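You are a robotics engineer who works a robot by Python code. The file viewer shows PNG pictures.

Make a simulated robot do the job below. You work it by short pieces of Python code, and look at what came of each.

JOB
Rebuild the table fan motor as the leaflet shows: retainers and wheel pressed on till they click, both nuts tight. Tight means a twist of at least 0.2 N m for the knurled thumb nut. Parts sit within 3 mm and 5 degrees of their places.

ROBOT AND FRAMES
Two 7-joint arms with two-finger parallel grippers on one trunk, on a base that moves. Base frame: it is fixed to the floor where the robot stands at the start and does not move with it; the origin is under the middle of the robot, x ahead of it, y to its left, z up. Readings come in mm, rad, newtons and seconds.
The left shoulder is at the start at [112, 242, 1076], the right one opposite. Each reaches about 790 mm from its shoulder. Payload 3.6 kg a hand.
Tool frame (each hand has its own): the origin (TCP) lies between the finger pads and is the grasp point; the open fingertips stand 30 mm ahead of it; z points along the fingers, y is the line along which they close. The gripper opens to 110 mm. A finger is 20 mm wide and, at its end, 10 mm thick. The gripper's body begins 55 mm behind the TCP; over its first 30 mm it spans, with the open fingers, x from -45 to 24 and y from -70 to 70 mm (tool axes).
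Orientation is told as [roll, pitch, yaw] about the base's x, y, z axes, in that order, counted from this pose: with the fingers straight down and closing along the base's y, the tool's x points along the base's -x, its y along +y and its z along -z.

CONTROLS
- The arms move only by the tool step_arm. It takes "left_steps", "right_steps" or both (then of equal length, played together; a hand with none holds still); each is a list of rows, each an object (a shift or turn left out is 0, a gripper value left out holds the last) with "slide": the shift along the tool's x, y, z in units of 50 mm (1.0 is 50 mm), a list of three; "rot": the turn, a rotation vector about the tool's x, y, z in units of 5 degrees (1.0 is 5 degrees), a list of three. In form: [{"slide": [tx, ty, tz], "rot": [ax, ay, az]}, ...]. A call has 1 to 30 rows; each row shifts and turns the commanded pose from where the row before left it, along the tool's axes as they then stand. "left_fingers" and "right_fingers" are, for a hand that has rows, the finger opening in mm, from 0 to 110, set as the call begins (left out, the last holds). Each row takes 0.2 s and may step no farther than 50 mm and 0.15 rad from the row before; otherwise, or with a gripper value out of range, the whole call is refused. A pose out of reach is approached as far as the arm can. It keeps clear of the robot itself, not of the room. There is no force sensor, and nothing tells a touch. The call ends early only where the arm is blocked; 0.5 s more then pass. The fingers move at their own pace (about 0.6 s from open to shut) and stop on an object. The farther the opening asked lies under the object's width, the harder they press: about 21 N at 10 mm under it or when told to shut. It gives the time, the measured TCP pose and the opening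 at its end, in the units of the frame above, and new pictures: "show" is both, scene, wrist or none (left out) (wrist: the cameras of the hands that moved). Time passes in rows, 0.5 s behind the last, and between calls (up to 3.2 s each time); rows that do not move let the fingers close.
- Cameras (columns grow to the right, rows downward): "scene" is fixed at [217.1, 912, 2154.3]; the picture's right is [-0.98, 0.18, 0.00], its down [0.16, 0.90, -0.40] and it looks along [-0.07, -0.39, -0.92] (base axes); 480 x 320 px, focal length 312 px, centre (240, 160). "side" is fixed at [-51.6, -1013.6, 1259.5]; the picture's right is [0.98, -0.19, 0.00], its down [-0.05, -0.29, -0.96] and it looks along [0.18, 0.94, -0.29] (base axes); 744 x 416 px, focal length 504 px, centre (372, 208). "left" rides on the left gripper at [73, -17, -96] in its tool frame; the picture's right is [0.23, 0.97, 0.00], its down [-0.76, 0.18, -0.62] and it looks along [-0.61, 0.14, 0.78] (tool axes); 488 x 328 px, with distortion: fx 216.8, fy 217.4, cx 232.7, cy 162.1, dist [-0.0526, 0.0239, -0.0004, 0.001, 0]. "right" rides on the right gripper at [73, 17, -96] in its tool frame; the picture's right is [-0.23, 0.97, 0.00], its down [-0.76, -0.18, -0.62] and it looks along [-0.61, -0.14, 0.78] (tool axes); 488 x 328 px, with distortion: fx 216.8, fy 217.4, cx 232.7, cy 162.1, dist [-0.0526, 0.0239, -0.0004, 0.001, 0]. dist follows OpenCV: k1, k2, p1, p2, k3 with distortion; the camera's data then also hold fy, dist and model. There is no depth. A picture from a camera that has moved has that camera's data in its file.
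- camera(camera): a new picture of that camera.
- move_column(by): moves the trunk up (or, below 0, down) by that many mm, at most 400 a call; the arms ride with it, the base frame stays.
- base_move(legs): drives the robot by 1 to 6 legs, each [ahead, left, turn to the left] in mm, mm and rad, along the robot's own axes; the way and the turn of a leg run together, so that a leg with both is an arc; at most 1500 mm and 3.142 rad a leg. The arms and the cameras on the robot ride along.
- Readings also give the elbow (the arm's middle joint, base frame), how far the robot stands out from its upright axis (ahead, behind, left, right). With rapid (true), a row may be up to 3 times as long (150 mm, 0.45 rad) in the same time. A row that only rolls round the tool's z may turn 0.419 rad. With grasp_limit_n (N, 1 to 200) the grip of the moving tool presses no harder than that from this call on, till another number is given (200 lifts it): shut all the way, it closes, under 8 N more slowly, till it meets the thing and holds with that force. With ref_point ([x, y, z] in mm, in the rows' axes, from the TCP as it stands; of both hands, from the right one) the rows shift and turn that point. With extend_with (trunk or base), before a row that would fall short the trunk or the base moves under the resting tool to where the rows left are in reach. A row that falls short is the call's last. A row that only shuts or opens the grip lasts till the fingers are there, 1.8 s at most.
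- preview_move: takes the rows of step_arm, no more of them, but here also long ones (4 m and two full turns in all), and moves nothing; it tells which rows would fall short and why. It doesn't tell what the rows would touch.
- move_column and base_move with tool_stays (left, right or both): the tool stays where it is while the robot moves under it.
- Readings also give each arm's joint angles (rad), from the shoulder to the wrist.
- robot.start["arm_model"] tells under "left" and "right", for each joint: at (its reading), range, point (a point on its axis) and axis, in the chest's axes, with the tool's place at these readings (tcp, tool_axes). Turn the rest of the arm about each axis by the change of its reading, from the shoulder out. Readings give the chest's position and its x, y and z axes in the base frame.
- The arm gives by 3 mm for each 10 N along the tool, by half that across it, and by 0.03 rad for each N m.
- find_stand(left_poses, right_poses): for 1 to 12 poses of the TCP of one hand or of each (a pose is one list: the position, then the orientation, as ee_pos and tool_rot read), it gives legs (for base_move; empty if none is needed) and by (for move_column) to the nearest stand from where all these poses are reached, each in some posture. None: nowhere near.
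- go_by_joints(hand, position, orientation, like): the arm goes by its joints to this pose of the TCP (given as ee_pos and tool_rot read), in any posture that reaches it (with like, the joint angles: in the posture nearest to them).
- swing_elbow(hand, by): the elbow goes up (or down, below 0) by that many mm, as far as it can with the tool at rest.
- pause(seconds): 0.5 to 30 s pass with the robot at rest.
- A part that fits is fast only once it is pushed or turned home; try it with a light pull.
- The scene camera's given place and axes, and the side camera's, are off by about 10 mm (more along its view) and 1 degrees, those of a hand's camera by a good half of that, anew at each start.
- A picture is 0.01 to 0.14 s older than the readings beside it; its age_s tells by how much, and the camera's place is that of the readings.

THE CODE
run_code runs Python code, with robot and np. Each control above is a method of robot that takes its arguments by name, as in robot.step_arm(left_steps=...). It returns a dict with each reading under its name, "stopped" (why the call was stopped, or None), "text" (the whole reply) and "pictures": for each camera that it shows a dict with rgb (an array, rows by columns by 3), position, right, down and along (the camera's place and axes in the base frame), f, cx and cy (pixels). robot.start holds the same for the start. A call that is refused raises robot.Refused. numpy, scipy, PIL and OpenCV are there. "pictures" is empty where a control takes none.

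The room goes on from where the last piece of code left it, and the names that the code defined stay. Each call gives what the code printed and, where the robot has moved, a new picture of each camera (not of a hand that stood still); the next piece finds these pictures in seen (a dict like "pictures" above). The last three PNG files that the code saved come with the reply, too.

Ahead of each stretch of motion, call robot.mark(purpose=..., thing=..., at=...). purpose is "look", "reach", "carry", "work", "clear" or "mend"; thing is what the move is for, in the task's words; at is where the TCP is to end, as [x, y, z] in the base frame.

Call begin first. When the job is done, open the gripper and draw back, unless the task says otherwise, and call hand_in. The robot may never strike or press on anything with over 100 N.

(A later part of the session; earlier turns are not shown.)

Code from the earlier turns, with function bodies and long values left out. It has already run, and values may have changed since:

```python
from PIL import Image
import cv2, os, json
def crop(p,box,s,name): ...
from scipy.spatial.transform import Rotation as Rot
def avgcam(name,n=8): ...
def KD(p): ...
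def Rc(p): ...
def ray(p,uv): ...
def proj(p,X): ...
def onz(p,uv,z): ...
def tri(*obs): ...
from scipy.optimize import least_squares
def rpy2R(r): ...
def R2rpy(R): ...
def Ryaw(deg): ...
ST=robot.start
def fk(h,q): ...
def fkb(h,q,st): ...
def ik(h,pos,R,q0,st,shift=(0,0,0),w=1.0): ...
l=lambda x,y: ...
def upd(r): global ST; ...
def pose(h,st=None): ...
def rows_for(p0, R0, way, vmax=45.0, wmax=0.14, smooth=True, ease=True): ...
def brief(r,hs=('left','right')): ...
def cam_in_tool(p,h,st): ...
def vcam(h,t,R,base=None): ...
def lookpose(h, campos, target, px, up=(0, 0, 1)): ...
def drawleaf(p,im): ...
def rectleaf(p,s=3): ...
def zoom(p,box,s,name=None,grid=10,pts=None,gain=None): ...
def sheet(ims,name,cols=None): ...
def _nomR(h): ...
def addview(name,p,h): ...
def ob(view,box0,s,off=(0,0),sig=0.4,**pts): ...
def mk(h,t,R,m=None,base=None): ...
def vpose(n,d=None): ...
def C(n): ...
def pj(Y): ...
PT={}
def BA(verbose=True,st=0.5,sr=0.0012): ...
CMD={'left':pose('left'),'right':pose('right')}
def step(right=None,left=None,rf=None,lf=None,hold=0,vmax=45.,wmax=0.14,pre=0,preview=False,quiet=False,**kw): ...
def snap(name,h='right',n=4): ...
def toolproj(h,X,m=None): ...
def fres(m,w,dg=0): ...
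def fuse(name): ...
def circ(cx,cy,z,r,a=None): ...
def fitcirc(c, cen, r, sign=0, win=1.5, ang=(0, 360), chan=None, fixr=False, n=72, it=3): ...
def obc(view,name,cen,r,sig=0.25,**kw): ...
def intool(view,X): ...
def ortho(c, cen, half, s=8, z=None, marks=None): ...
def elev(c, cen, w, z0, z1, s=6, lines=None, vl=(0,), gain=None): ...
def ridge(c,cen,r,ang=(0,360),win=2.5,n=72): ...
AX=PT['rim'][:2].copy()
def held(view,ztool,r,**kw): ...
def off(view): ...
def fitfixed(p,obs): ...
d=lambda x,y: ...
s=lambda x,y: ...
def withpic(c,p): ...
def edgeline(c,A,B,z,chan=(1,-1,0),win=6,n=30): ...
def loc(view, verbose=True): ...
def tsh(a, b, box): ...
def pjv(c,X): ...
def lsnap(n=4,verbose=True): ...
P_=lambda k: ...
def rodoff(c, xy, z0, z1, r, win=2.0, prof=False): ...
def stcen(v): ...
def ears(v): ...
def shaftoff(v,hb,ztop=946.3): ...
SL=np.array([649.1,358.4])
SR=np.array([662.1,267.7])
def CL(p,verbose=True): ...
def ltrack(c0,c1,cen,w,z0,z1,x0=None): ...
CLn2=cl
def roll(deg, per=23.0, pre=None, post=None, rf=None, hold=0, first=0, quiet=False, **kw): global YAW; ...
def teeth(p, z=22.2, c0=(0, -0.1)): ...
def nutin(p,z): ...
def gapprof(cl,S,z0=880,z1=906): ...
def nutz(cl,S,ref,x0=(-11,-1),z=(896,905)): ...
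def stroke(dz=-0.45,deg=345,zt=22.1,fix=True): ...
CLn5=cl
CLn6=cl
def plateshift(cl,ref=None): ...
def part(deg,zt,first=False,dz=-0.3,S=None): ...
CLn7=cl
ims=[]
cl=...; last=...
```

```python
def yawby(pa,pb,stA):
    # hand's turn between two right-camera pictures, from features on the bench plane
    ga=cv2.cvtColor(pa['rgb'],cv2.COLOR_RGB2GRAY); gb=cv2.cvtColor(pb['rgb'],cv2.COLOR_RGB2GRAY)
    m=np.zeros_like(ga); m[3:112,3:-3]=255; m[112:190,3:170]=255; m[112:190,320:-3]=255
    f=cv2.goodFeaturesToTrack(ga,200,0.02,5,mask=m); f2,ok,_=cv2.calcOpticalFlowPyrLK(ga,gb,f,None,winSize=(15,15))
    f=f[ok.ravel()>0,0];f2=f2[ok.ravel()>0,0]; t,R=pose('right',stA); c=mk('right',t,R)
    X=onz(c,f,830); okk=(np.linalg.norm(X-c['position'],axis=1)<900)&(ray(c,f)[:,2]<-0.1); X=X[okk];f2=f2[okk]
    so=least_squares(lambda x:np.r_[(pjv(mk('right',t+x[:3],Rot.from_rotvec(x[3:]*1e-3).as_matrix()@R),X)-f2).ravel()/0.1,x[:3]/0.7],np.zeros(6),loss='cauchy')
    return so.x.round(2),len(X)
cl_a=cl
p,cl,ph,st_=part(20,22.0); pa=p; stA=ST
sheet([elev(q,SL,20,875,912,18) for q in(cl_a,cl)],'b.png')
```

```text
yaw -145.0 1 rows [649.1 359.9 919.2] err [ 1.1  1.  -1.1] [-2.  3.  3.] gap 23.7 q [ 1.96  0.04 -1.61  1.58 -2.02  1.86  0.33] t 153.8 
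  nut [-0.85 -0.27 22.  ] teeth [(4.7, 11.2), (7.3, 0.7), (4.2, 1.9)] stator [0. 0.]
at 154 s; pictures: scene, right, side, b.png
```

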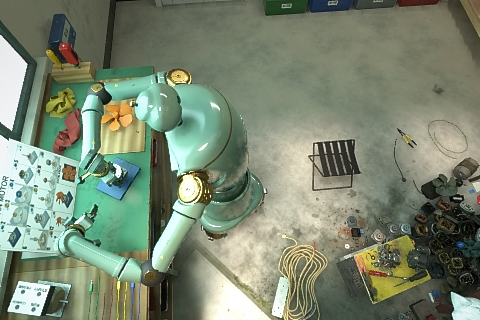

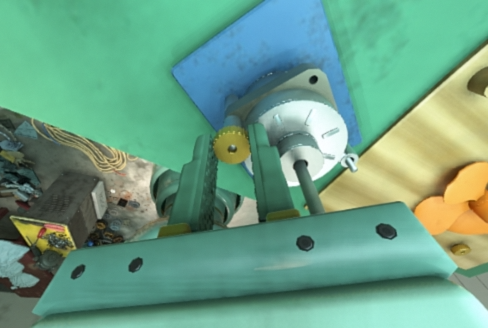

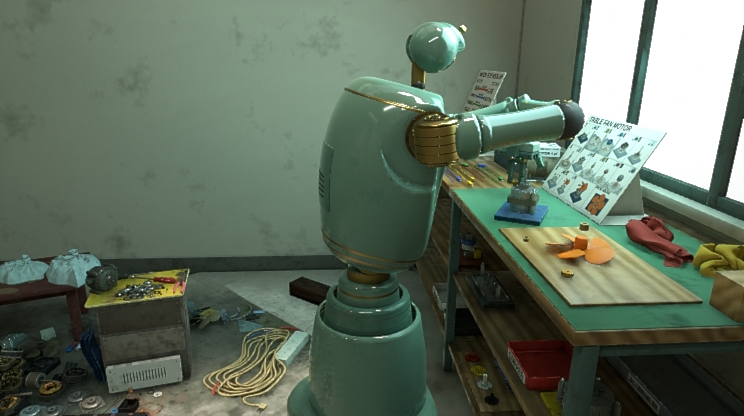

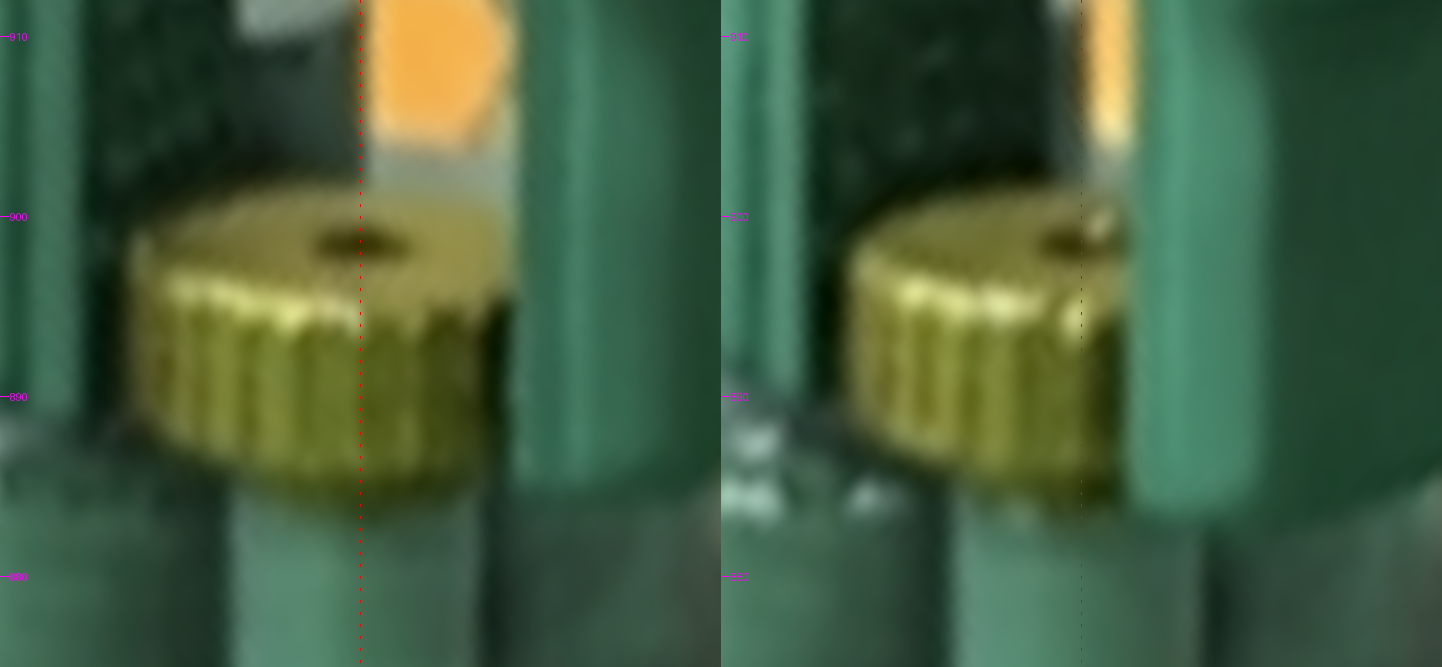

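```python
pa=avgcam('right',6)
robot.mark(purpose='clear',thing='first thumb nut',at=CMD['right'][0].round(1).tolist())
r=step(right=[],rf=33,hold=1)
pb=avgcam('right',6); print(yawby(pa,pb,stA))
h=nutin(pb,21); print(h,teeth(pb,21,h[:2])); cl=lsnap(); CLn8=cl
elev(cl,AX,62,835,925,9).save('a.png')
```

```text
right 1 rows [648.7 360.  919.6] [   0.    -0.3 -144.8] err [ 0.7  1.1 -0.7] [-3.  5.  3.] gap 32.8 q [ 1.96  0.04 -1.61  1.58 -2.02  1.86  0.33] t 154.4 
(array([-0.41,  0.14,  0.07, -1.34,  1.94, -1.57]), 116)
[ 0.54550061  0.53540861 20.99659014] [(np.float64(3.7), np.float64(11.7)), (np.float64(4.1), np.float64(1.0)), (np.float64(3.2), np.float64(2.3))]
left drift (array([ 0.1 , -0.14]), 0.996)
at 154 s; pictures: scene, right, side, a.png
```

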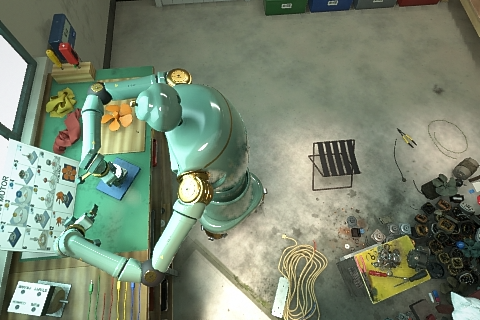

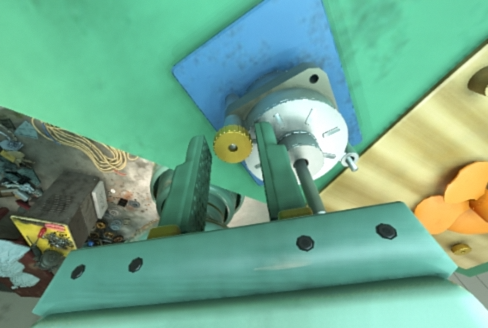

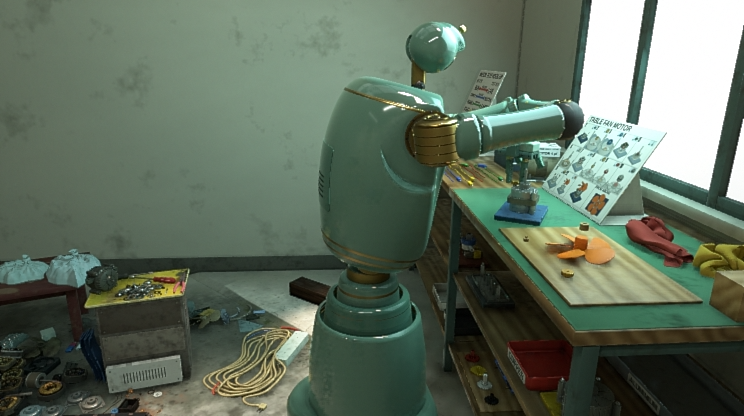

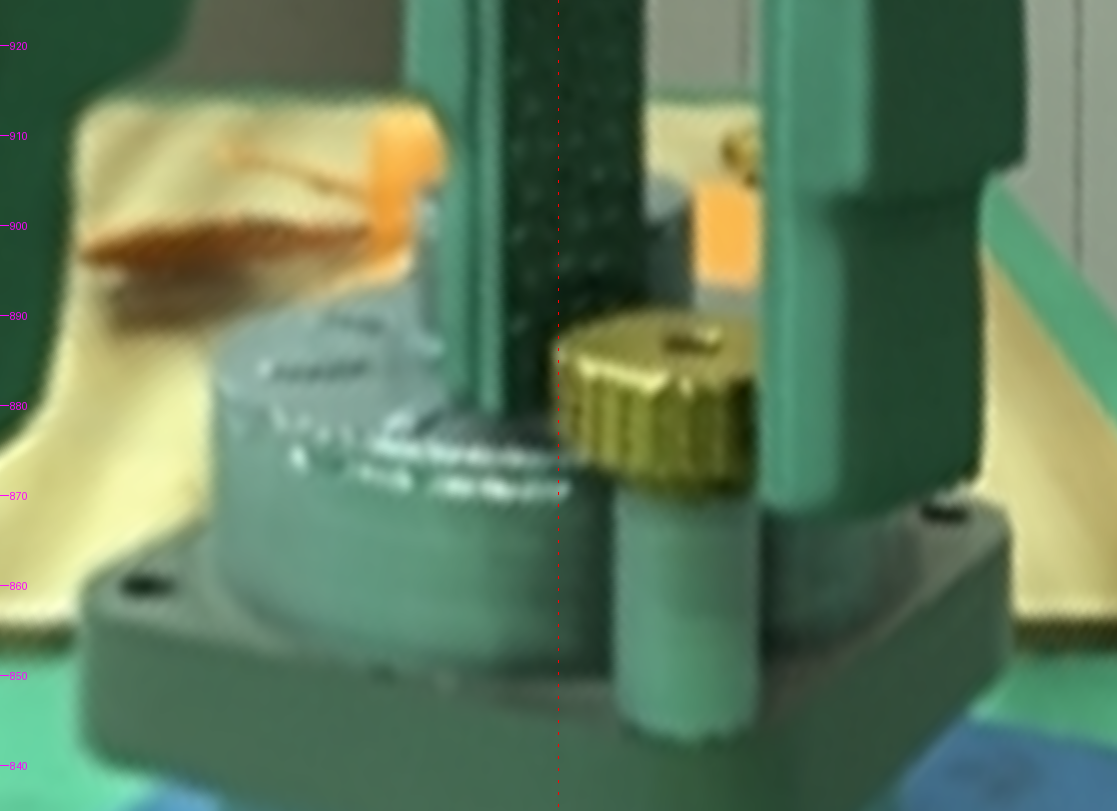

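```python
cur,Rc_=CMD['right']
Rg=Ryaw(-42); hov=np.r_[PT['nut1'][:2]+[0.6,0],878.]
w=[(cur+[0,0,25],Rc_,25),(cur+[-6,0,62],Ryaw(-141),35),((610,270,990),Ryaw(-120)),((548,-85,918),Ryaw(-48)),(hov+[0,3,14],Rg,35),(hov,Rg,20)]
step(right=w,preview=True)
robot.mark(purpose='reach',thing='second thumb nut',at=hov.round(1).tolist())
r=step(right=w,rf=42)
p=snap('R62'); fuse('R62')
X=obc('R62','nut1',PT['nut1'],3,sign=1,win=2); print(off('R62'))
cl=lsnap(); CLn9=cl
sheet([zoom(p,(180,80,290,170),7,pts=pjv(C('R62'),PT['nut1'])),elev(cl,AX,62,835,955,7)],'a.png')
```

```text
16 rows: every row is in reach
right 16 rows [ 538.8 -125.8  877.5] [  0.1   0.1 -42.2] err [-1.8  0.7 -0.5] [ 2. -1. -4.] gap 41.7 q [ 2.19  1.74 -1.92  2.29 -2.26  1.98 -2.49] t 158.2 
R62 (array([ 0.85, -2.21,  0.18]), array([-1.4,  2.7, -0.2]))
R62 nut1 [ 540.99 -126.01  823.45] r 2.96 e 0.08 1.0
[-0.91533996 -0.24559814 -0.27423352]
left drift (array([ 0.47, -0.26]), 0.99)
at 158 s; pictures: scene, right, side, a.png
```

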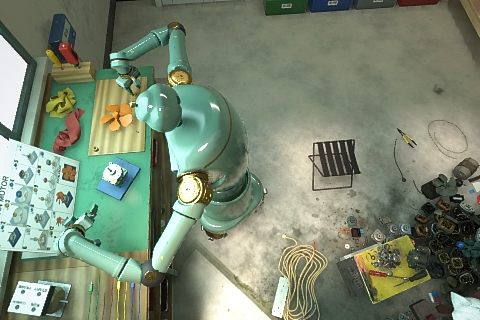

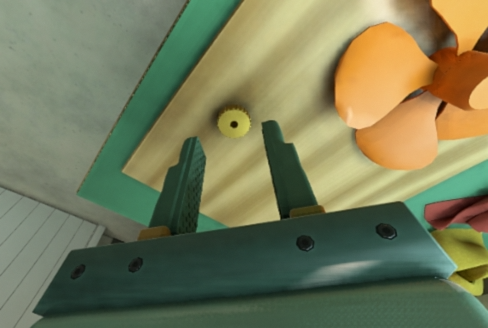

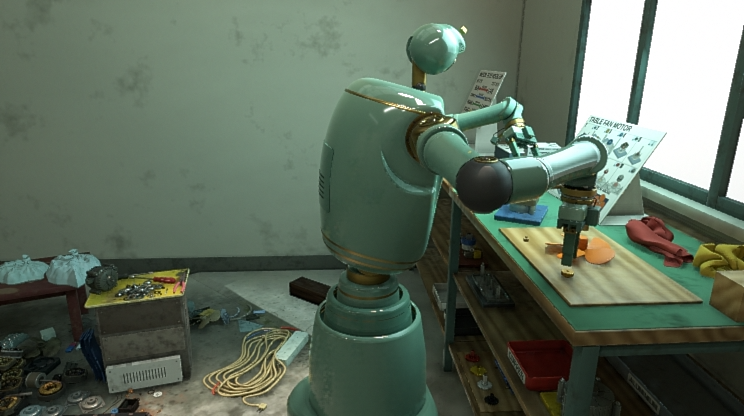

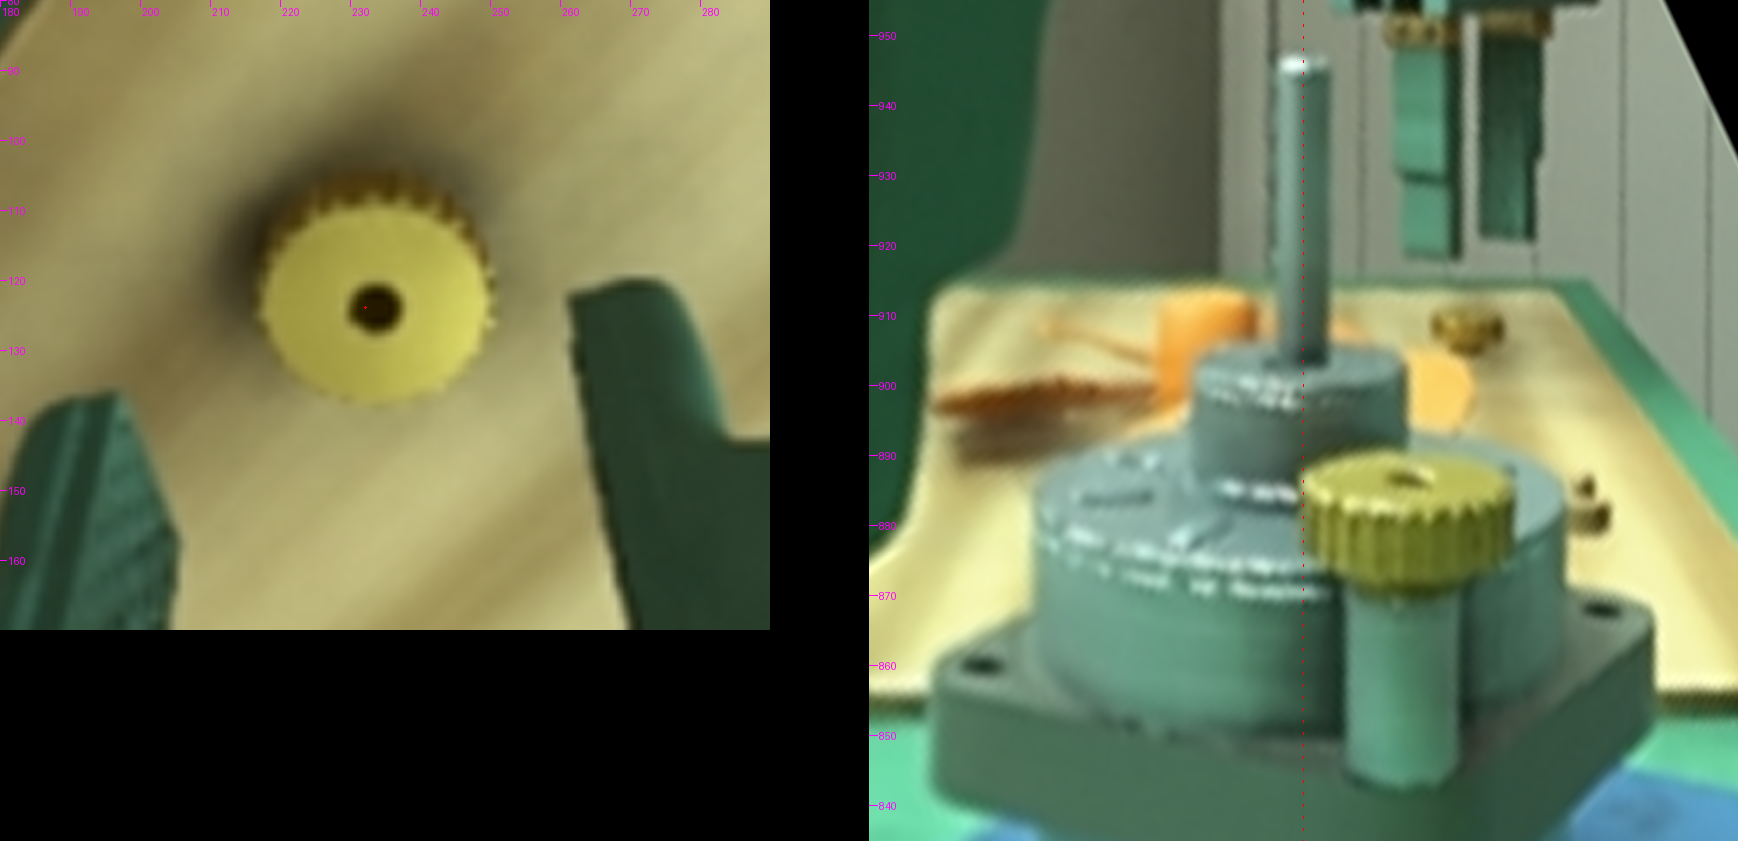

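```python
g=np.r_[X[:2]-off('R62')[:2]+[-0.5,-0.3],845.7]
robot.mark(purpose='reach',thing='second thumb nut',at=g.round(1).tolist())
r=step(right=[(g+[0,0,11],Rg,22),(g,Rg,11)])
p=snap('R63'); fuse('R63')
X=obc('R63','nut1',X,3,sign=1,win=2); h=intool('R63',X); print(h)
```

```text
right 2 rows [ 540.4 -126.7  846.2] [  0.1   0.1 -42.3] err [-1.  -0.6  0.5] [ 1.  0. -6.] gap 41.7 q [ 2.14  1.72 -1.99  2.28 -2.26  1.83 -2.42] t 159.0 
R63 (array([-0.02, -0.64, -2.46]), array([-0.8,  4.5, -0.3]))
R63 nut1 [ 540.11 -126.48  823.45] r 2.94 e 0.12 1.0
[ 0.57834434 -0.24024219 21.76246419]
at 159 s; pictures: scene, right, side
```

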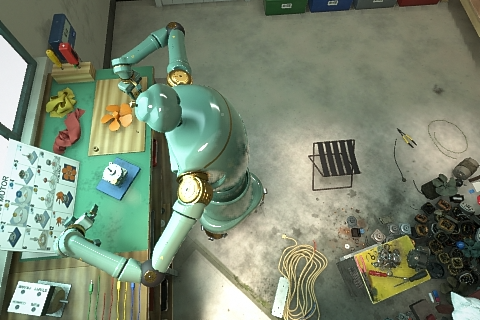

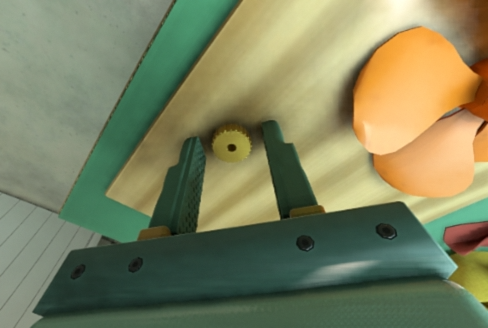

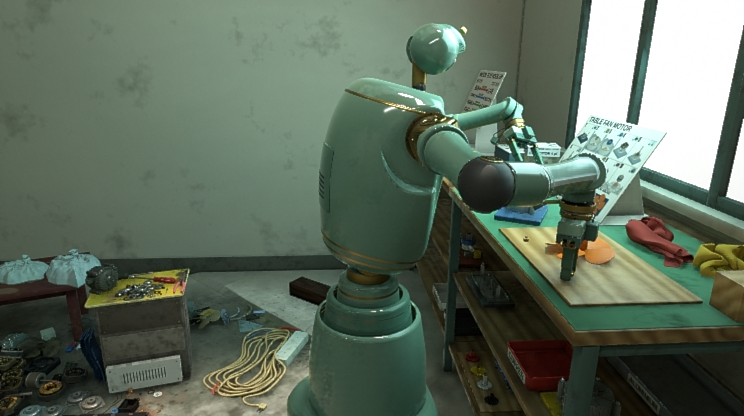

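```python
r=step(right=[],rf=0,hold=1)
assert 21<r['right_finger_gap']<28
YAW=28.; Rn=Ryaw(YAW)
hov=np.r_[SR+[-0.8,-0.3],955.]
w=[(g+[0,0,35],Rg,25),((560,-50,935),Ryaw(-32)),((615,130,962),Ryaw(8)),(hov+[-5,-16,7],Rn,40),(hov,Rn,15)]
pv=step(right=w,preview=True); assert 'every row' in pv['text']
robot.mark(purpose='carry',thing='second thumb nut',at=hov.round(1).tolist())
r=step(right=w)
p=snap('R64'); fuse('R64'); cl=lsnap()
hb=held('R64',22.0,3,sign=1); t,R=vpose('R64'); print('nut',(t+R@hb).round(2))
c=C('R64'); print('holeA',fitcirc(c,(609.9,306.4,863.5),3,win=1.8,sign=1)[0])
sheet([zoom(p,(195,90,270,175),11,pts=pjv(C('R64'),np.array([(*SR,895.5),(*SR,885.7)]))),elev(cl,SR,30,875,950,12)],'a.png')
ortho(c,(*SR,885.7),12,25,marks=[(*SR,6.7),(*SR,2.2)]).save('b.png')
```

```text
right 1 rows [ 540.6 -125.6  845.8] [  0.1   0.1 -42.3] err [-0.8  0.5  0.1] [ 1.  0. -6.] gap 23.5 q [ 2.14  1.73 -1.99  2.28 -2.26  1.83 -2.42] t 159.8 
13 rows: every row is in reach
right 13 rows [660.8 268.2 955.2] [ 0.   0.1 27.7] err [-0.5  0.8  0.2] [-0.  1. -6.] gap 23.5 q [ 2.16  0.31 -1.74  1.77 -1.81  1.75 -2.75] t 162.9 
R64 (array([1.72, 0.17, 0.09]), array([-0.6,  0.8, -0.1]))
left drift (array([ 0.1 , -0.14]), 0.996)
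held [ 0.36 -0.16 22.  ] r 2.97 e 0.07 1.0
nut [661.28 267.67 933.16]
holeA [609.48806695 306.9397907  863.5       ]
at 163 s; pictures: scene, right, side, a.png, b.png
```

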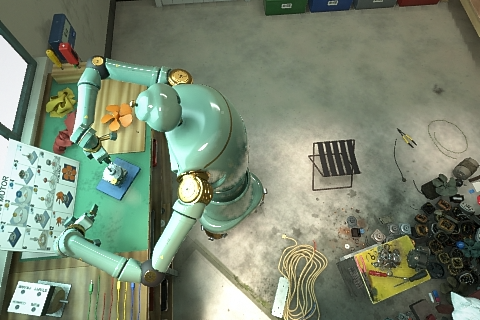

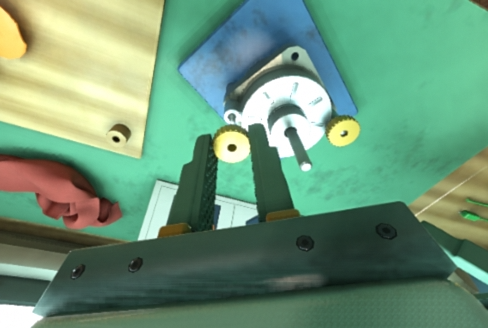

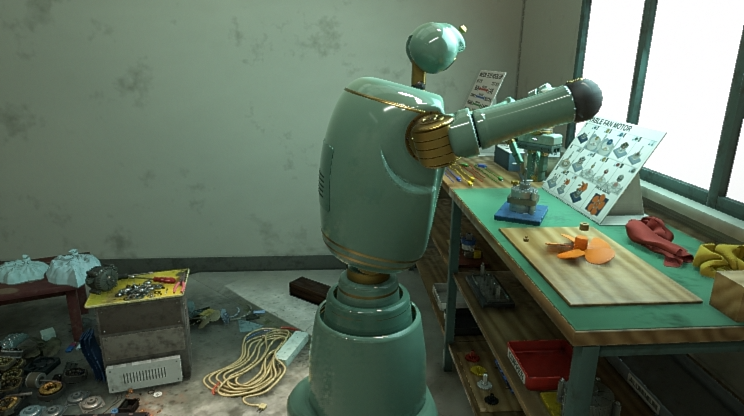

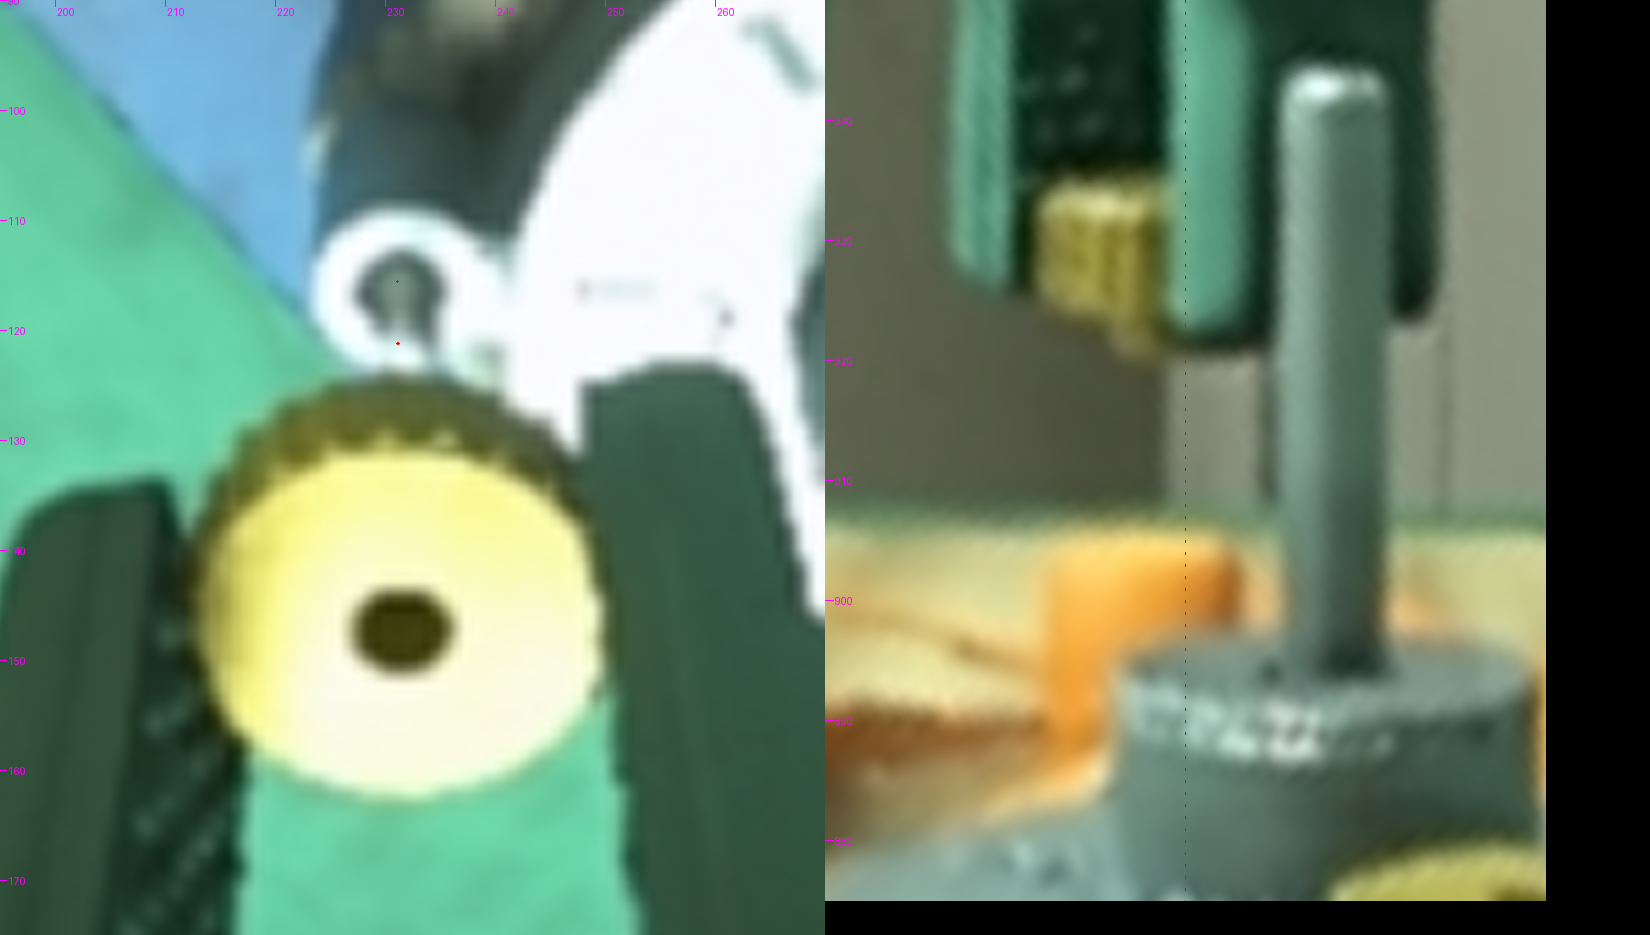

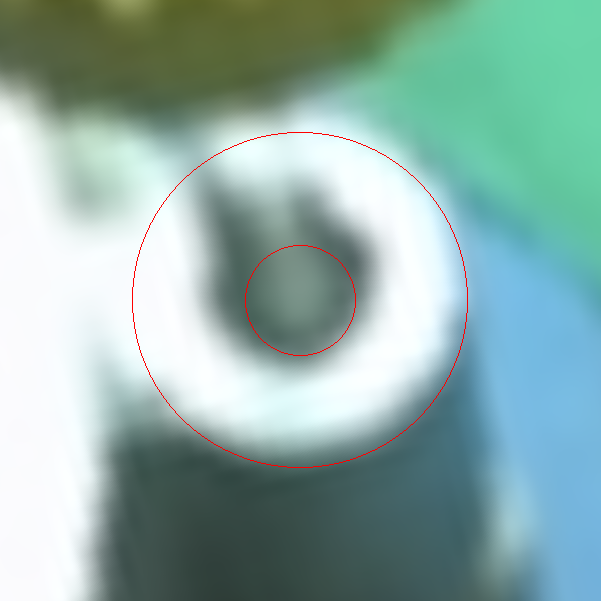

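```python
xy=hov[:2]+[0.5,0.6]
robot.mark(purpose='carry',thing='second thumb nut',at=[*xy.round(1),923])
r=step(right=[(np.r_[xy,936],Rn,19),(np.r_[xy,931],Rn,5),(np.r_[xy,925.5],Rn,2.5)])
p=snap('R65'); cl=lsnap(); CLm0=cl
print('holeA',fitcirc(C('R65'),(609.9,306.4,863.5),3,win=1.8,sign=1)[0], nutin(p,22))
sheet([zoom(p,(195,90,270,175),9),elev(cl,SR,30,875,930,14)],'a.png')
```

```text
right 5 rows [662.5 269.1 925.3] [ 0.   0.  27.7] err [ 0.7  1.1 -0.2] [ 0.  0. -6.] gap 23.5 q [ 2.1   0.31 -1.76  1.79 -1.85  1.7  -2.7 ] t 164.3 
R65 (array([ 0.14, -0.59, -0.54]), array([-1.1, -2. ,  0.2]))
left drift (array([0.06, 0.  ]), 0.998)
holeA [610.04236905 307.25458829 863.5       ] [ 0.3643167  -0.1396862  21.99989689]
at 164 s; pictures: scene, right, side, a.png
```

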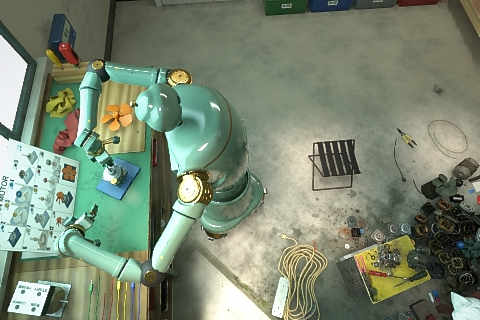

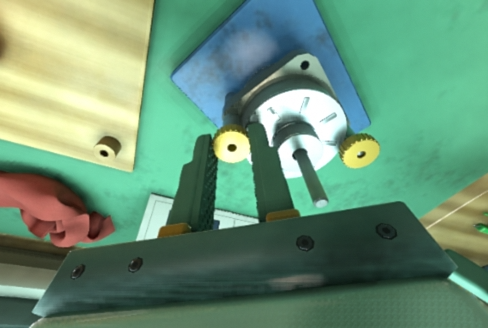

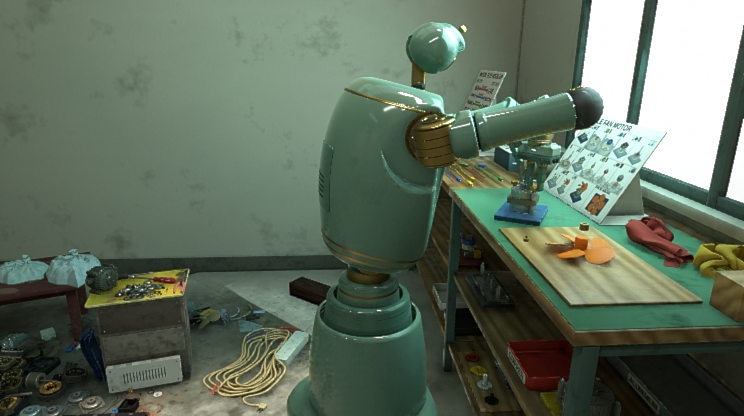

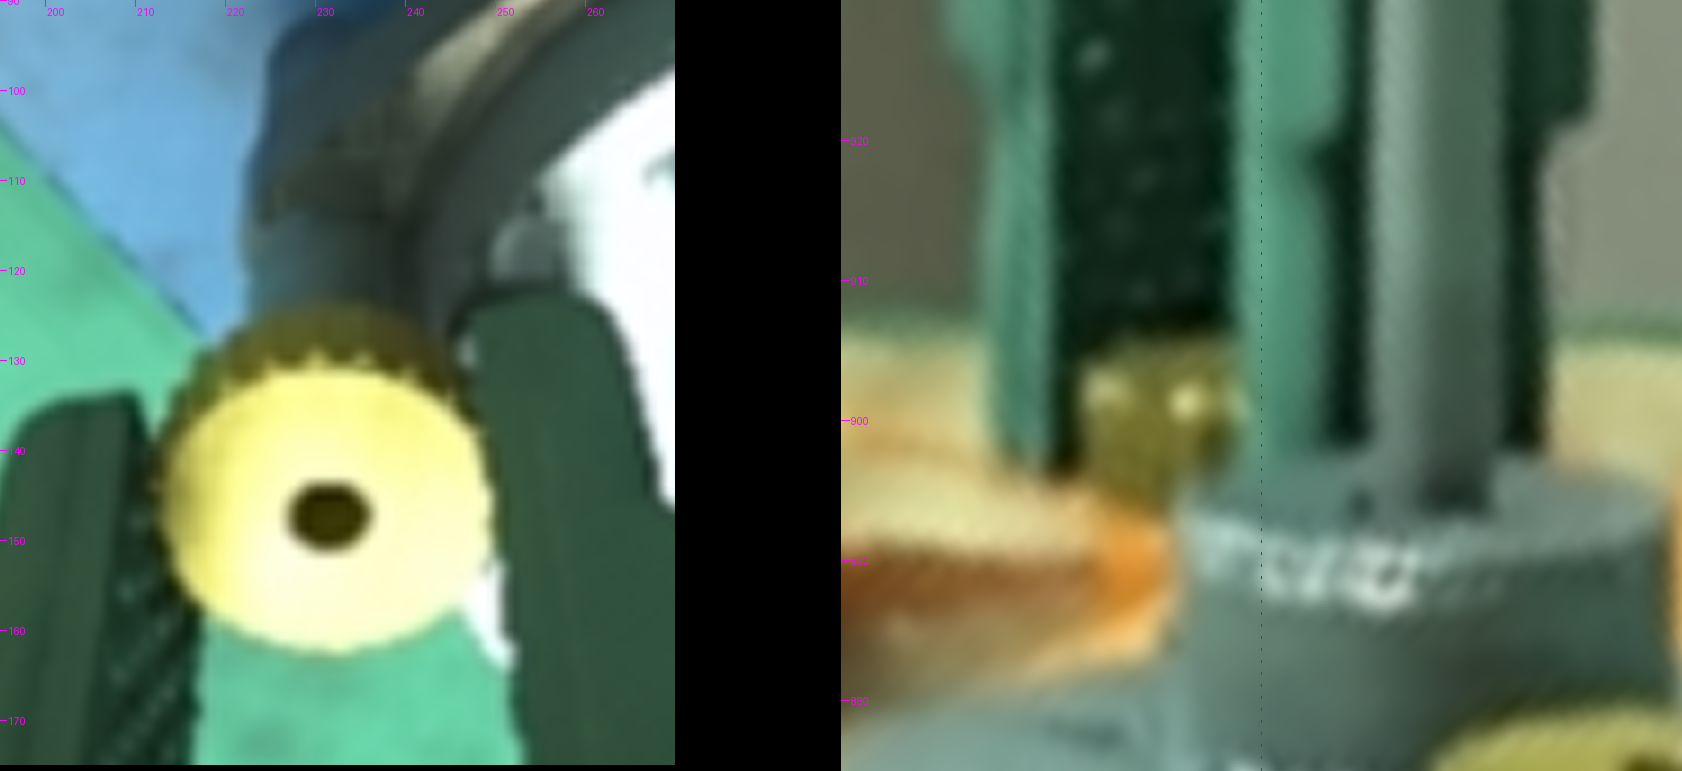

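```python
import inspect
robot.mark(purpose="work",thing="second knurled thumb nut",at=[661.8,268.0,921.3])
p=avgcam('right',3); h=nutin(p,22.0); print(h, teeth(p,22.0,h[:2]))
roll(330,pre=[0,0,-4.2])
p=avgcam('right',3); h=nutin(p,22.0); print(h, teeth(p,22.0,h[:2]))
CLm1=lsnap()
print(nutz(CLm1,SR,CLm0))
ims=[elev(c,SR,45,875,935,6) for c in (CLm0,CLm1)]
sheet(ims).save('a.png') if 'sheet' in globals() and False else None
W=sum(i.width for i in ims); im=Image.new('RGB',(W,ims[0].height)); x=0
for i in ims: im.paste(i,(x,0)); x+=i.width
im.save('a.png')
```

```text
[ 0.364765   -0.1350201  21.99989223] [(np.float64(-5.1), np.float64(12.3)), (np.float64(6.1), np.float64(1.4)), (np.float64(4.6), np.float64(2.1))]
yaw -302.0 16 rows [661.5 267.8 923. ] err [-0.3 -0.2  1.7] [-1.  2. -0.] gap 23.6 q [ 1.66  0.28 -1.25  1.78 -2.58  2.38  2.69] t 168.0 
[ 0.20863434 -0.13892021 22.00060303] [(np.float64(-5.0), np.float64(15.7)), (np.float64(-7.1), np.float64(1.8)), (np.float64(6.3), np.float64(2.6))]
left drift (array([ 0.17, -0.05]), 0.997)
(np.float64(1.54), np.float64(0.951))
at 168 s; pictures: scene, right, side, a.png
```

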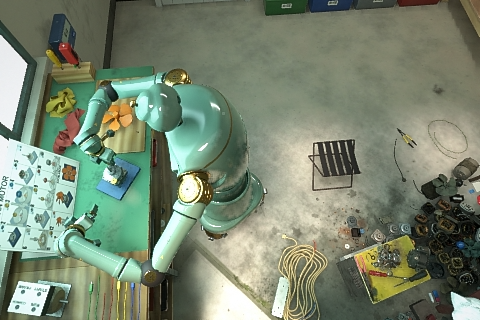

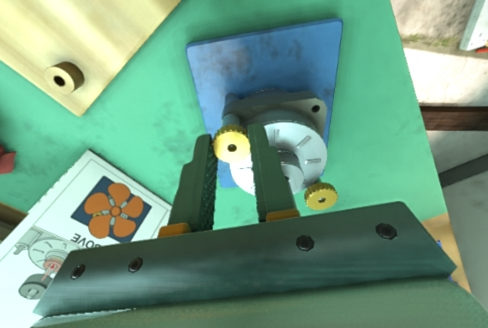

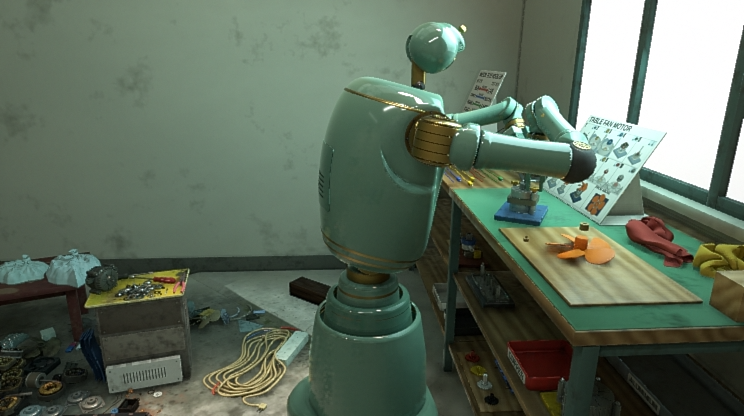

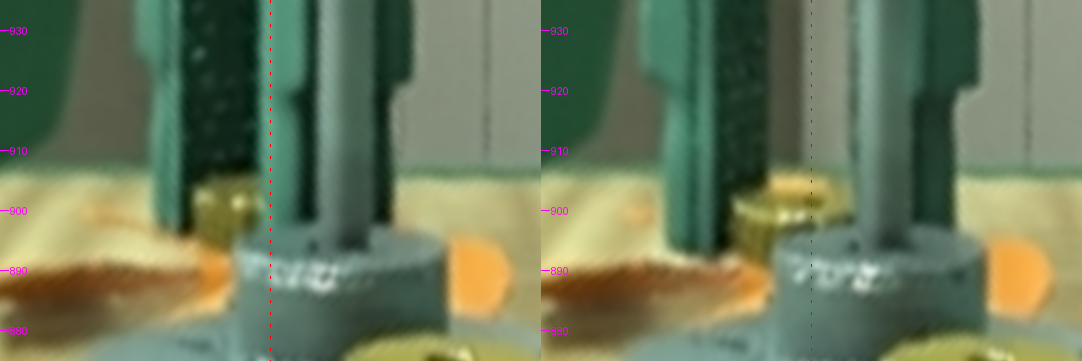

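```python
roll(-335,pre=[0,0,1.4],rf=31)
p=avgcam('right',3); print(nutin(p,22.0))
cl=lsnap(); print(nutz(cl,SR,CLm1))
Image.fromarray(p['rgb'][90:230,160:320]).resize((960,840),Image.BICUBIC).save('a.png')
```

```text
yaw 33.0 16 rows [662.9 269.1 922.5] err [ 1.1  1.1 -0.2] [ 2.  0. -1.] gap 30.6 q [ 2.17  0.3  -1.83  1.79 -1.77  1.61 -2.78] t 171.8 
[-0.30761147 -0.14115712 21.99983085]
left drift (array([ 0.1 , -0.11]), 0.997)
(np.float64(-2.26), np.float64(0.943))
at 172 s; pictures: scene, right, side, a.png
```

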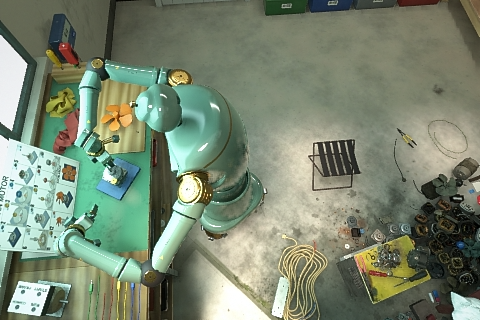

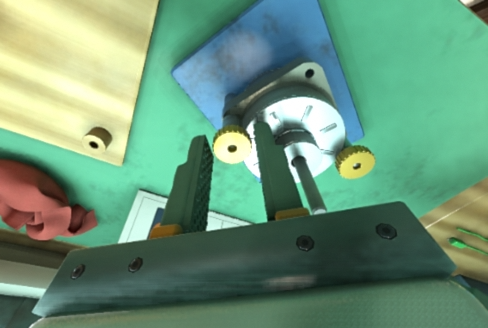

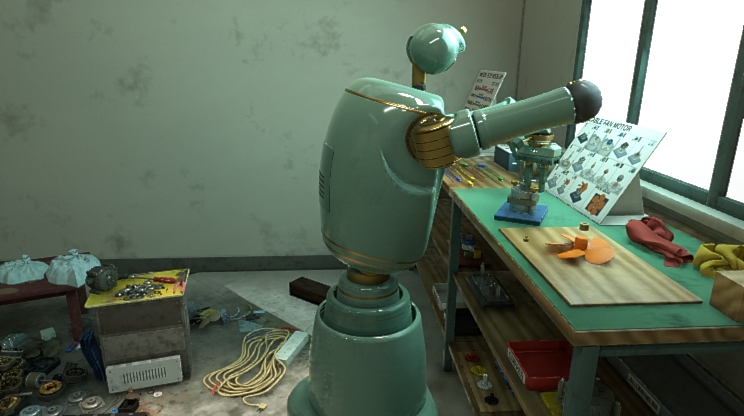

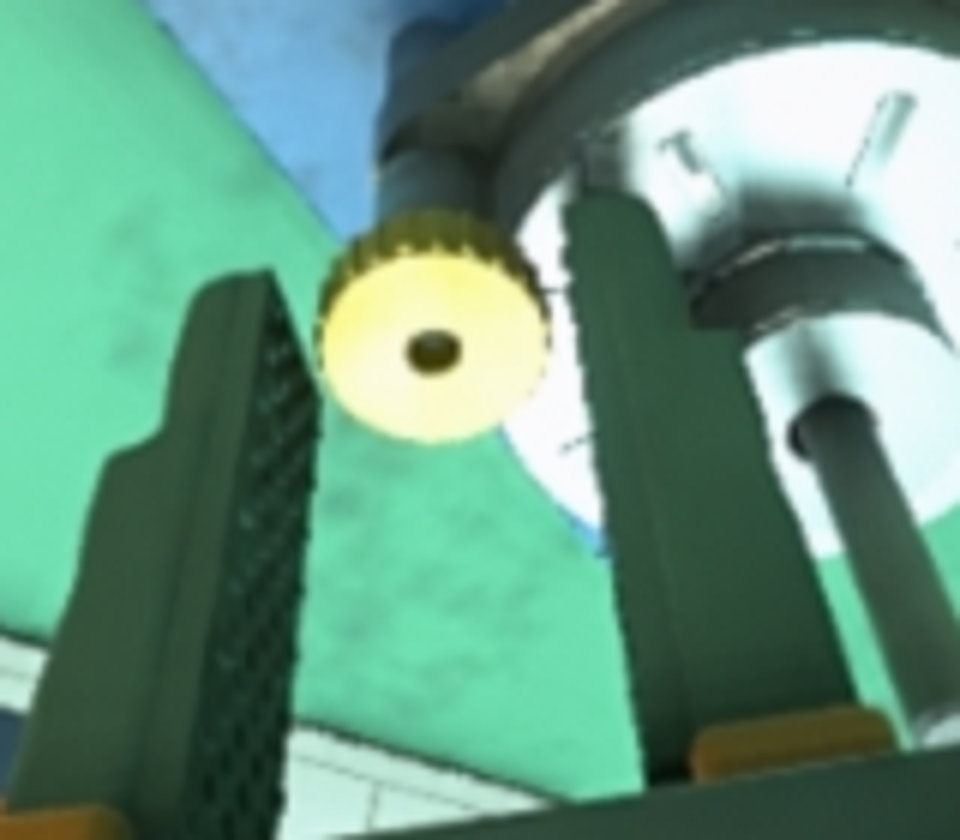

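```python
for k in range(2):
    p=stroke(dz=-0.6,deg=345,zt=22.0)
    roll(-345,pre=[0,0,-0.1],rf=31)
    cl=lsnap(); print(CMD['right'][0])
p=avgcam('right',3); print(nutin(p,22.0))
CLm2=cl
im=elev(cl,SR,45,875,935,6); im.save('a.png')
```

```text
yaw -312.0 17 rows [662.6 269.1 922.1] err [0.6 1.  0. ] [-2.  3. -6.] gap 24.0 q [ 1.65  0.28 -1.25  1.78 -2.59  2.39  2.87] t 175.9 
  nut in tool [-0.32 -0.13 22.  ] [-0.34 -0.23 22.  ] teeth (np.float64(0.2), np.float64(15.3)) (np.float64(0.2), np.float64(17.4))
yaw 33.0 16 rows [663.  268.9 922.3] err [1.  0.8 0.3] [5. 2. 1.] gap 30.8 q [ 2.16  0.3  -1.83  1.79 -1.77  1.61 -2.78] t 179.8 
left drift (array([0.01, 0.04]), 0.999)
[662.00237593 268.10231299 922.        ]
yaw -312.0 17 rows [662.3 267.4 921.3] err [ 0.5 -0.7 -0.1] [-5.  0. -9.] gap 23.6 q [ 1.67  0.28 -1.27  1.78 -2.55  2.35  2.9 ] t 183.9 
  nut in tool [2.0e-01 2.0e-02 2.2e+01] [-0.11 -0.14 22.  ] teeth (np.float64(0.1), np.float64(13.8)) (np.float64(-1.3), np.float64(15.6))
yaw 33.0 16 rows [662.5 267.5 921.1] err [ 0.7 -0.6 -0.2] [ 2. -3.  5.] gap 30.7 q [ 2.16  0.3  -1.83  1.79 -1.78  1.62 -2.78] t 187.8 
left drift (array([ 0.27, -0.34]), 0.985)
[661.83790799 268.09821859 921.3       ]
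[-0.05008068 -0.25013252 22.00060576]
at 188 s; pictures: scene, side, a.png
```

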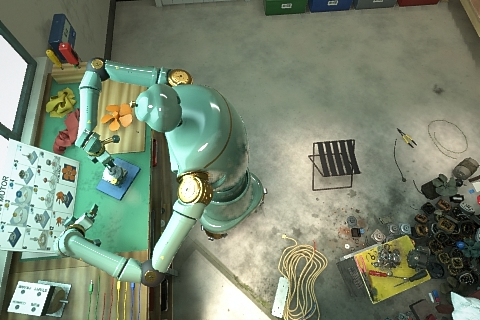

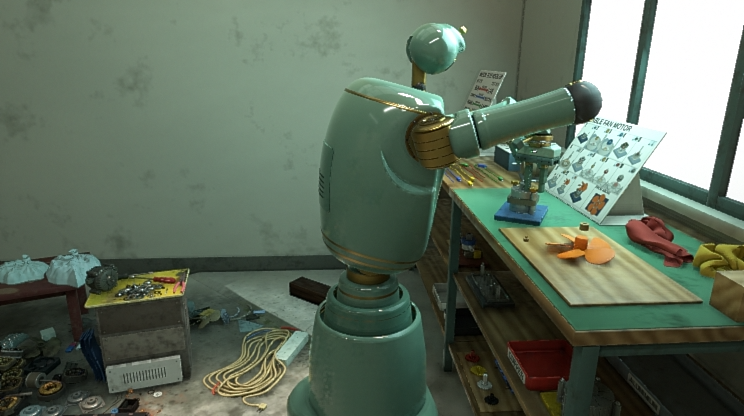

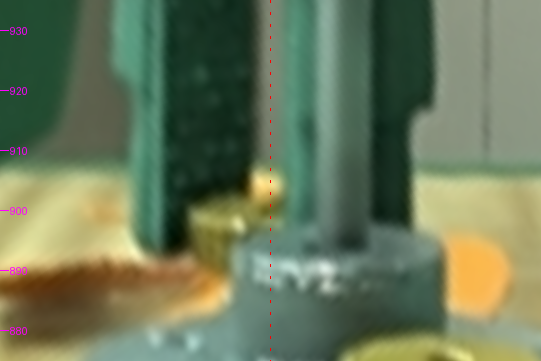

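```python
p=stroke(dz=-0.6,deg=345,zt=22.0)
print(teeth(p,22.0,nutin(p,22.0)[:2]))
cl=lsnap(); print(ltrack(CLn2,cl,AX,50,842,865,(-50,-30)))
Image.fromarray(p['rgb'][90:230,160:320]).resize((960,840),Image.BICUBIC).save('a.png')
elev(cl,SR,45,875,935,6).save('b.png')
```

```text
yaw -312.0 17 rows [663.2 268.7 920.1] err [ 1.3  0.7 -0.6] [ -5.   5. -10.] gap 24.0 q [ 1.67  0.28 -1.28  1.78 -2.54  2.34  2.91] t 191.9 
  nut in tool [-2.0e-02 -2.5e-01  2.2e+01] [-0.35 -0.18 22.  ] teeth (np.float64(-1.3), np.float64(14.3)) (np.float64(-3.5), np.float64(17.1))
[(np.float64(-3.5), np.float64(17.1)), (np.float64(-7.2), np.float64(2.8)), (np.float64(7.2), np.float64(2.5))]
left drift (array([ 0.19, -0.13]), 0.996)
(array([-0.17,  0.17]), 0.993)
at 192 s; pictures: scene, right, side, a.png, b.png
```

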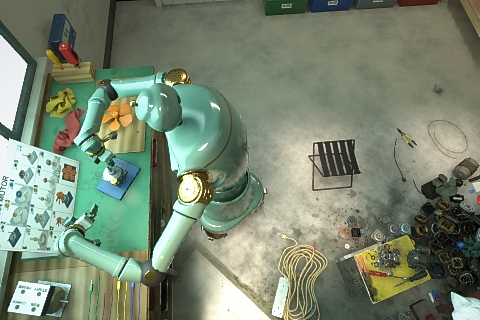

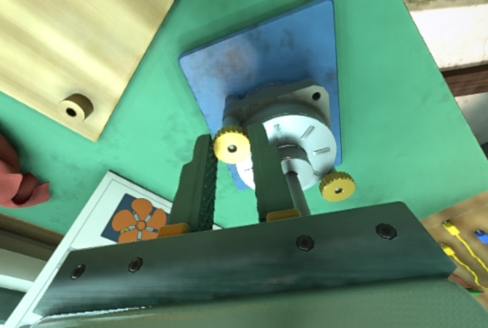

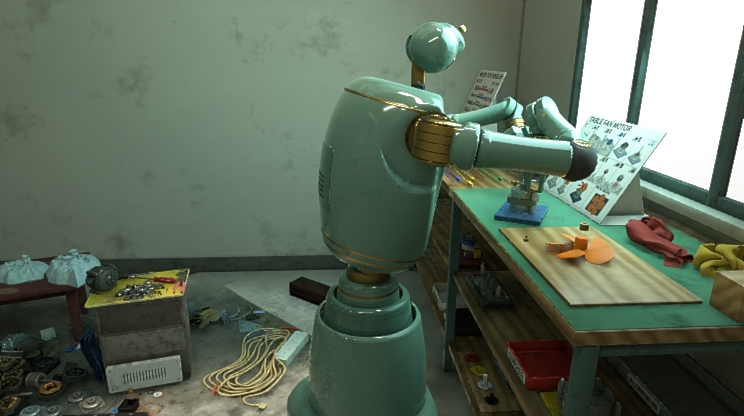

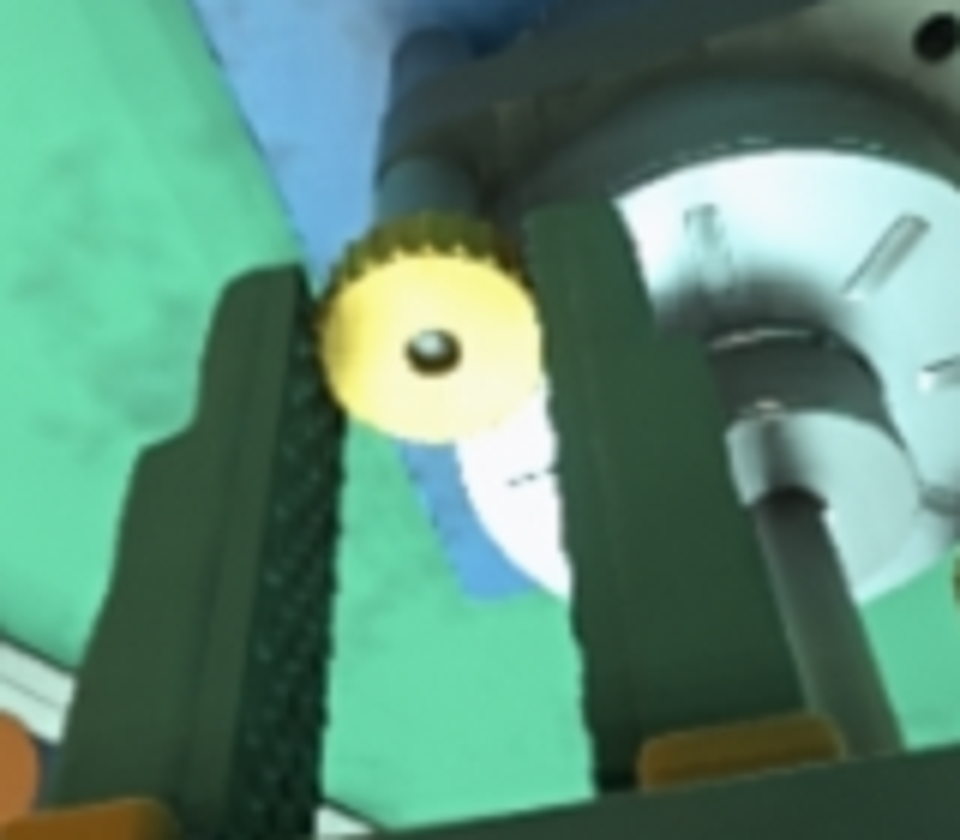

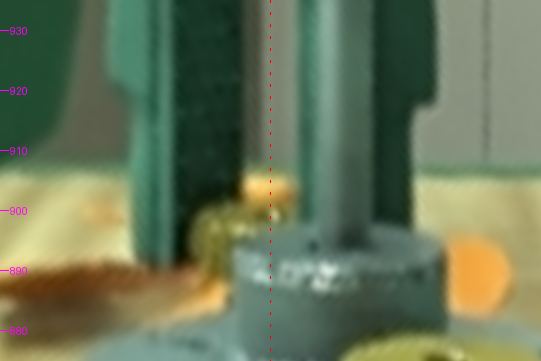

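```python
roll(-345,pre=[0,0,-0.05],rf=31)
r1=part(82.5,22.0,first=True,dz=-0.4)
Image.fromarray(r1[0]['rgb'][110:190,190:290]).resize((900,720),Image.BICUBIC).save('a.png')
```

```text
yaw 33.0 16 rows [662.6 268.9 920.2] err [ 0.7  0.9 -0.4] [-0. -4. -1.] gap 31.3 q [ 2.17  0.29 -1.85  1.79 -1.76  1.6  -2.77] t 196.0 
  open: nut [ 0.33 -0.21 22.  ] teeth (np.float64(-3.5), np.float64(16.7))
yaw -49.5 6 rows [661.6 268.9 920.1] err [-0.2  1.  -0.1] [-4. -2. -2.] gap 23.5 q [ 2.08  0.31 -1.76  1.79 -1.88  1.7  -1.35] t 198.2 
  nut [-0.38 -0.2  22.  ] teeth [(-2.0, 16.7), (-5.2, 1.3), (3.6, 3.6)] stator [0.   0.17]
at 198 s; pictures: scene, right, side, a.png
```

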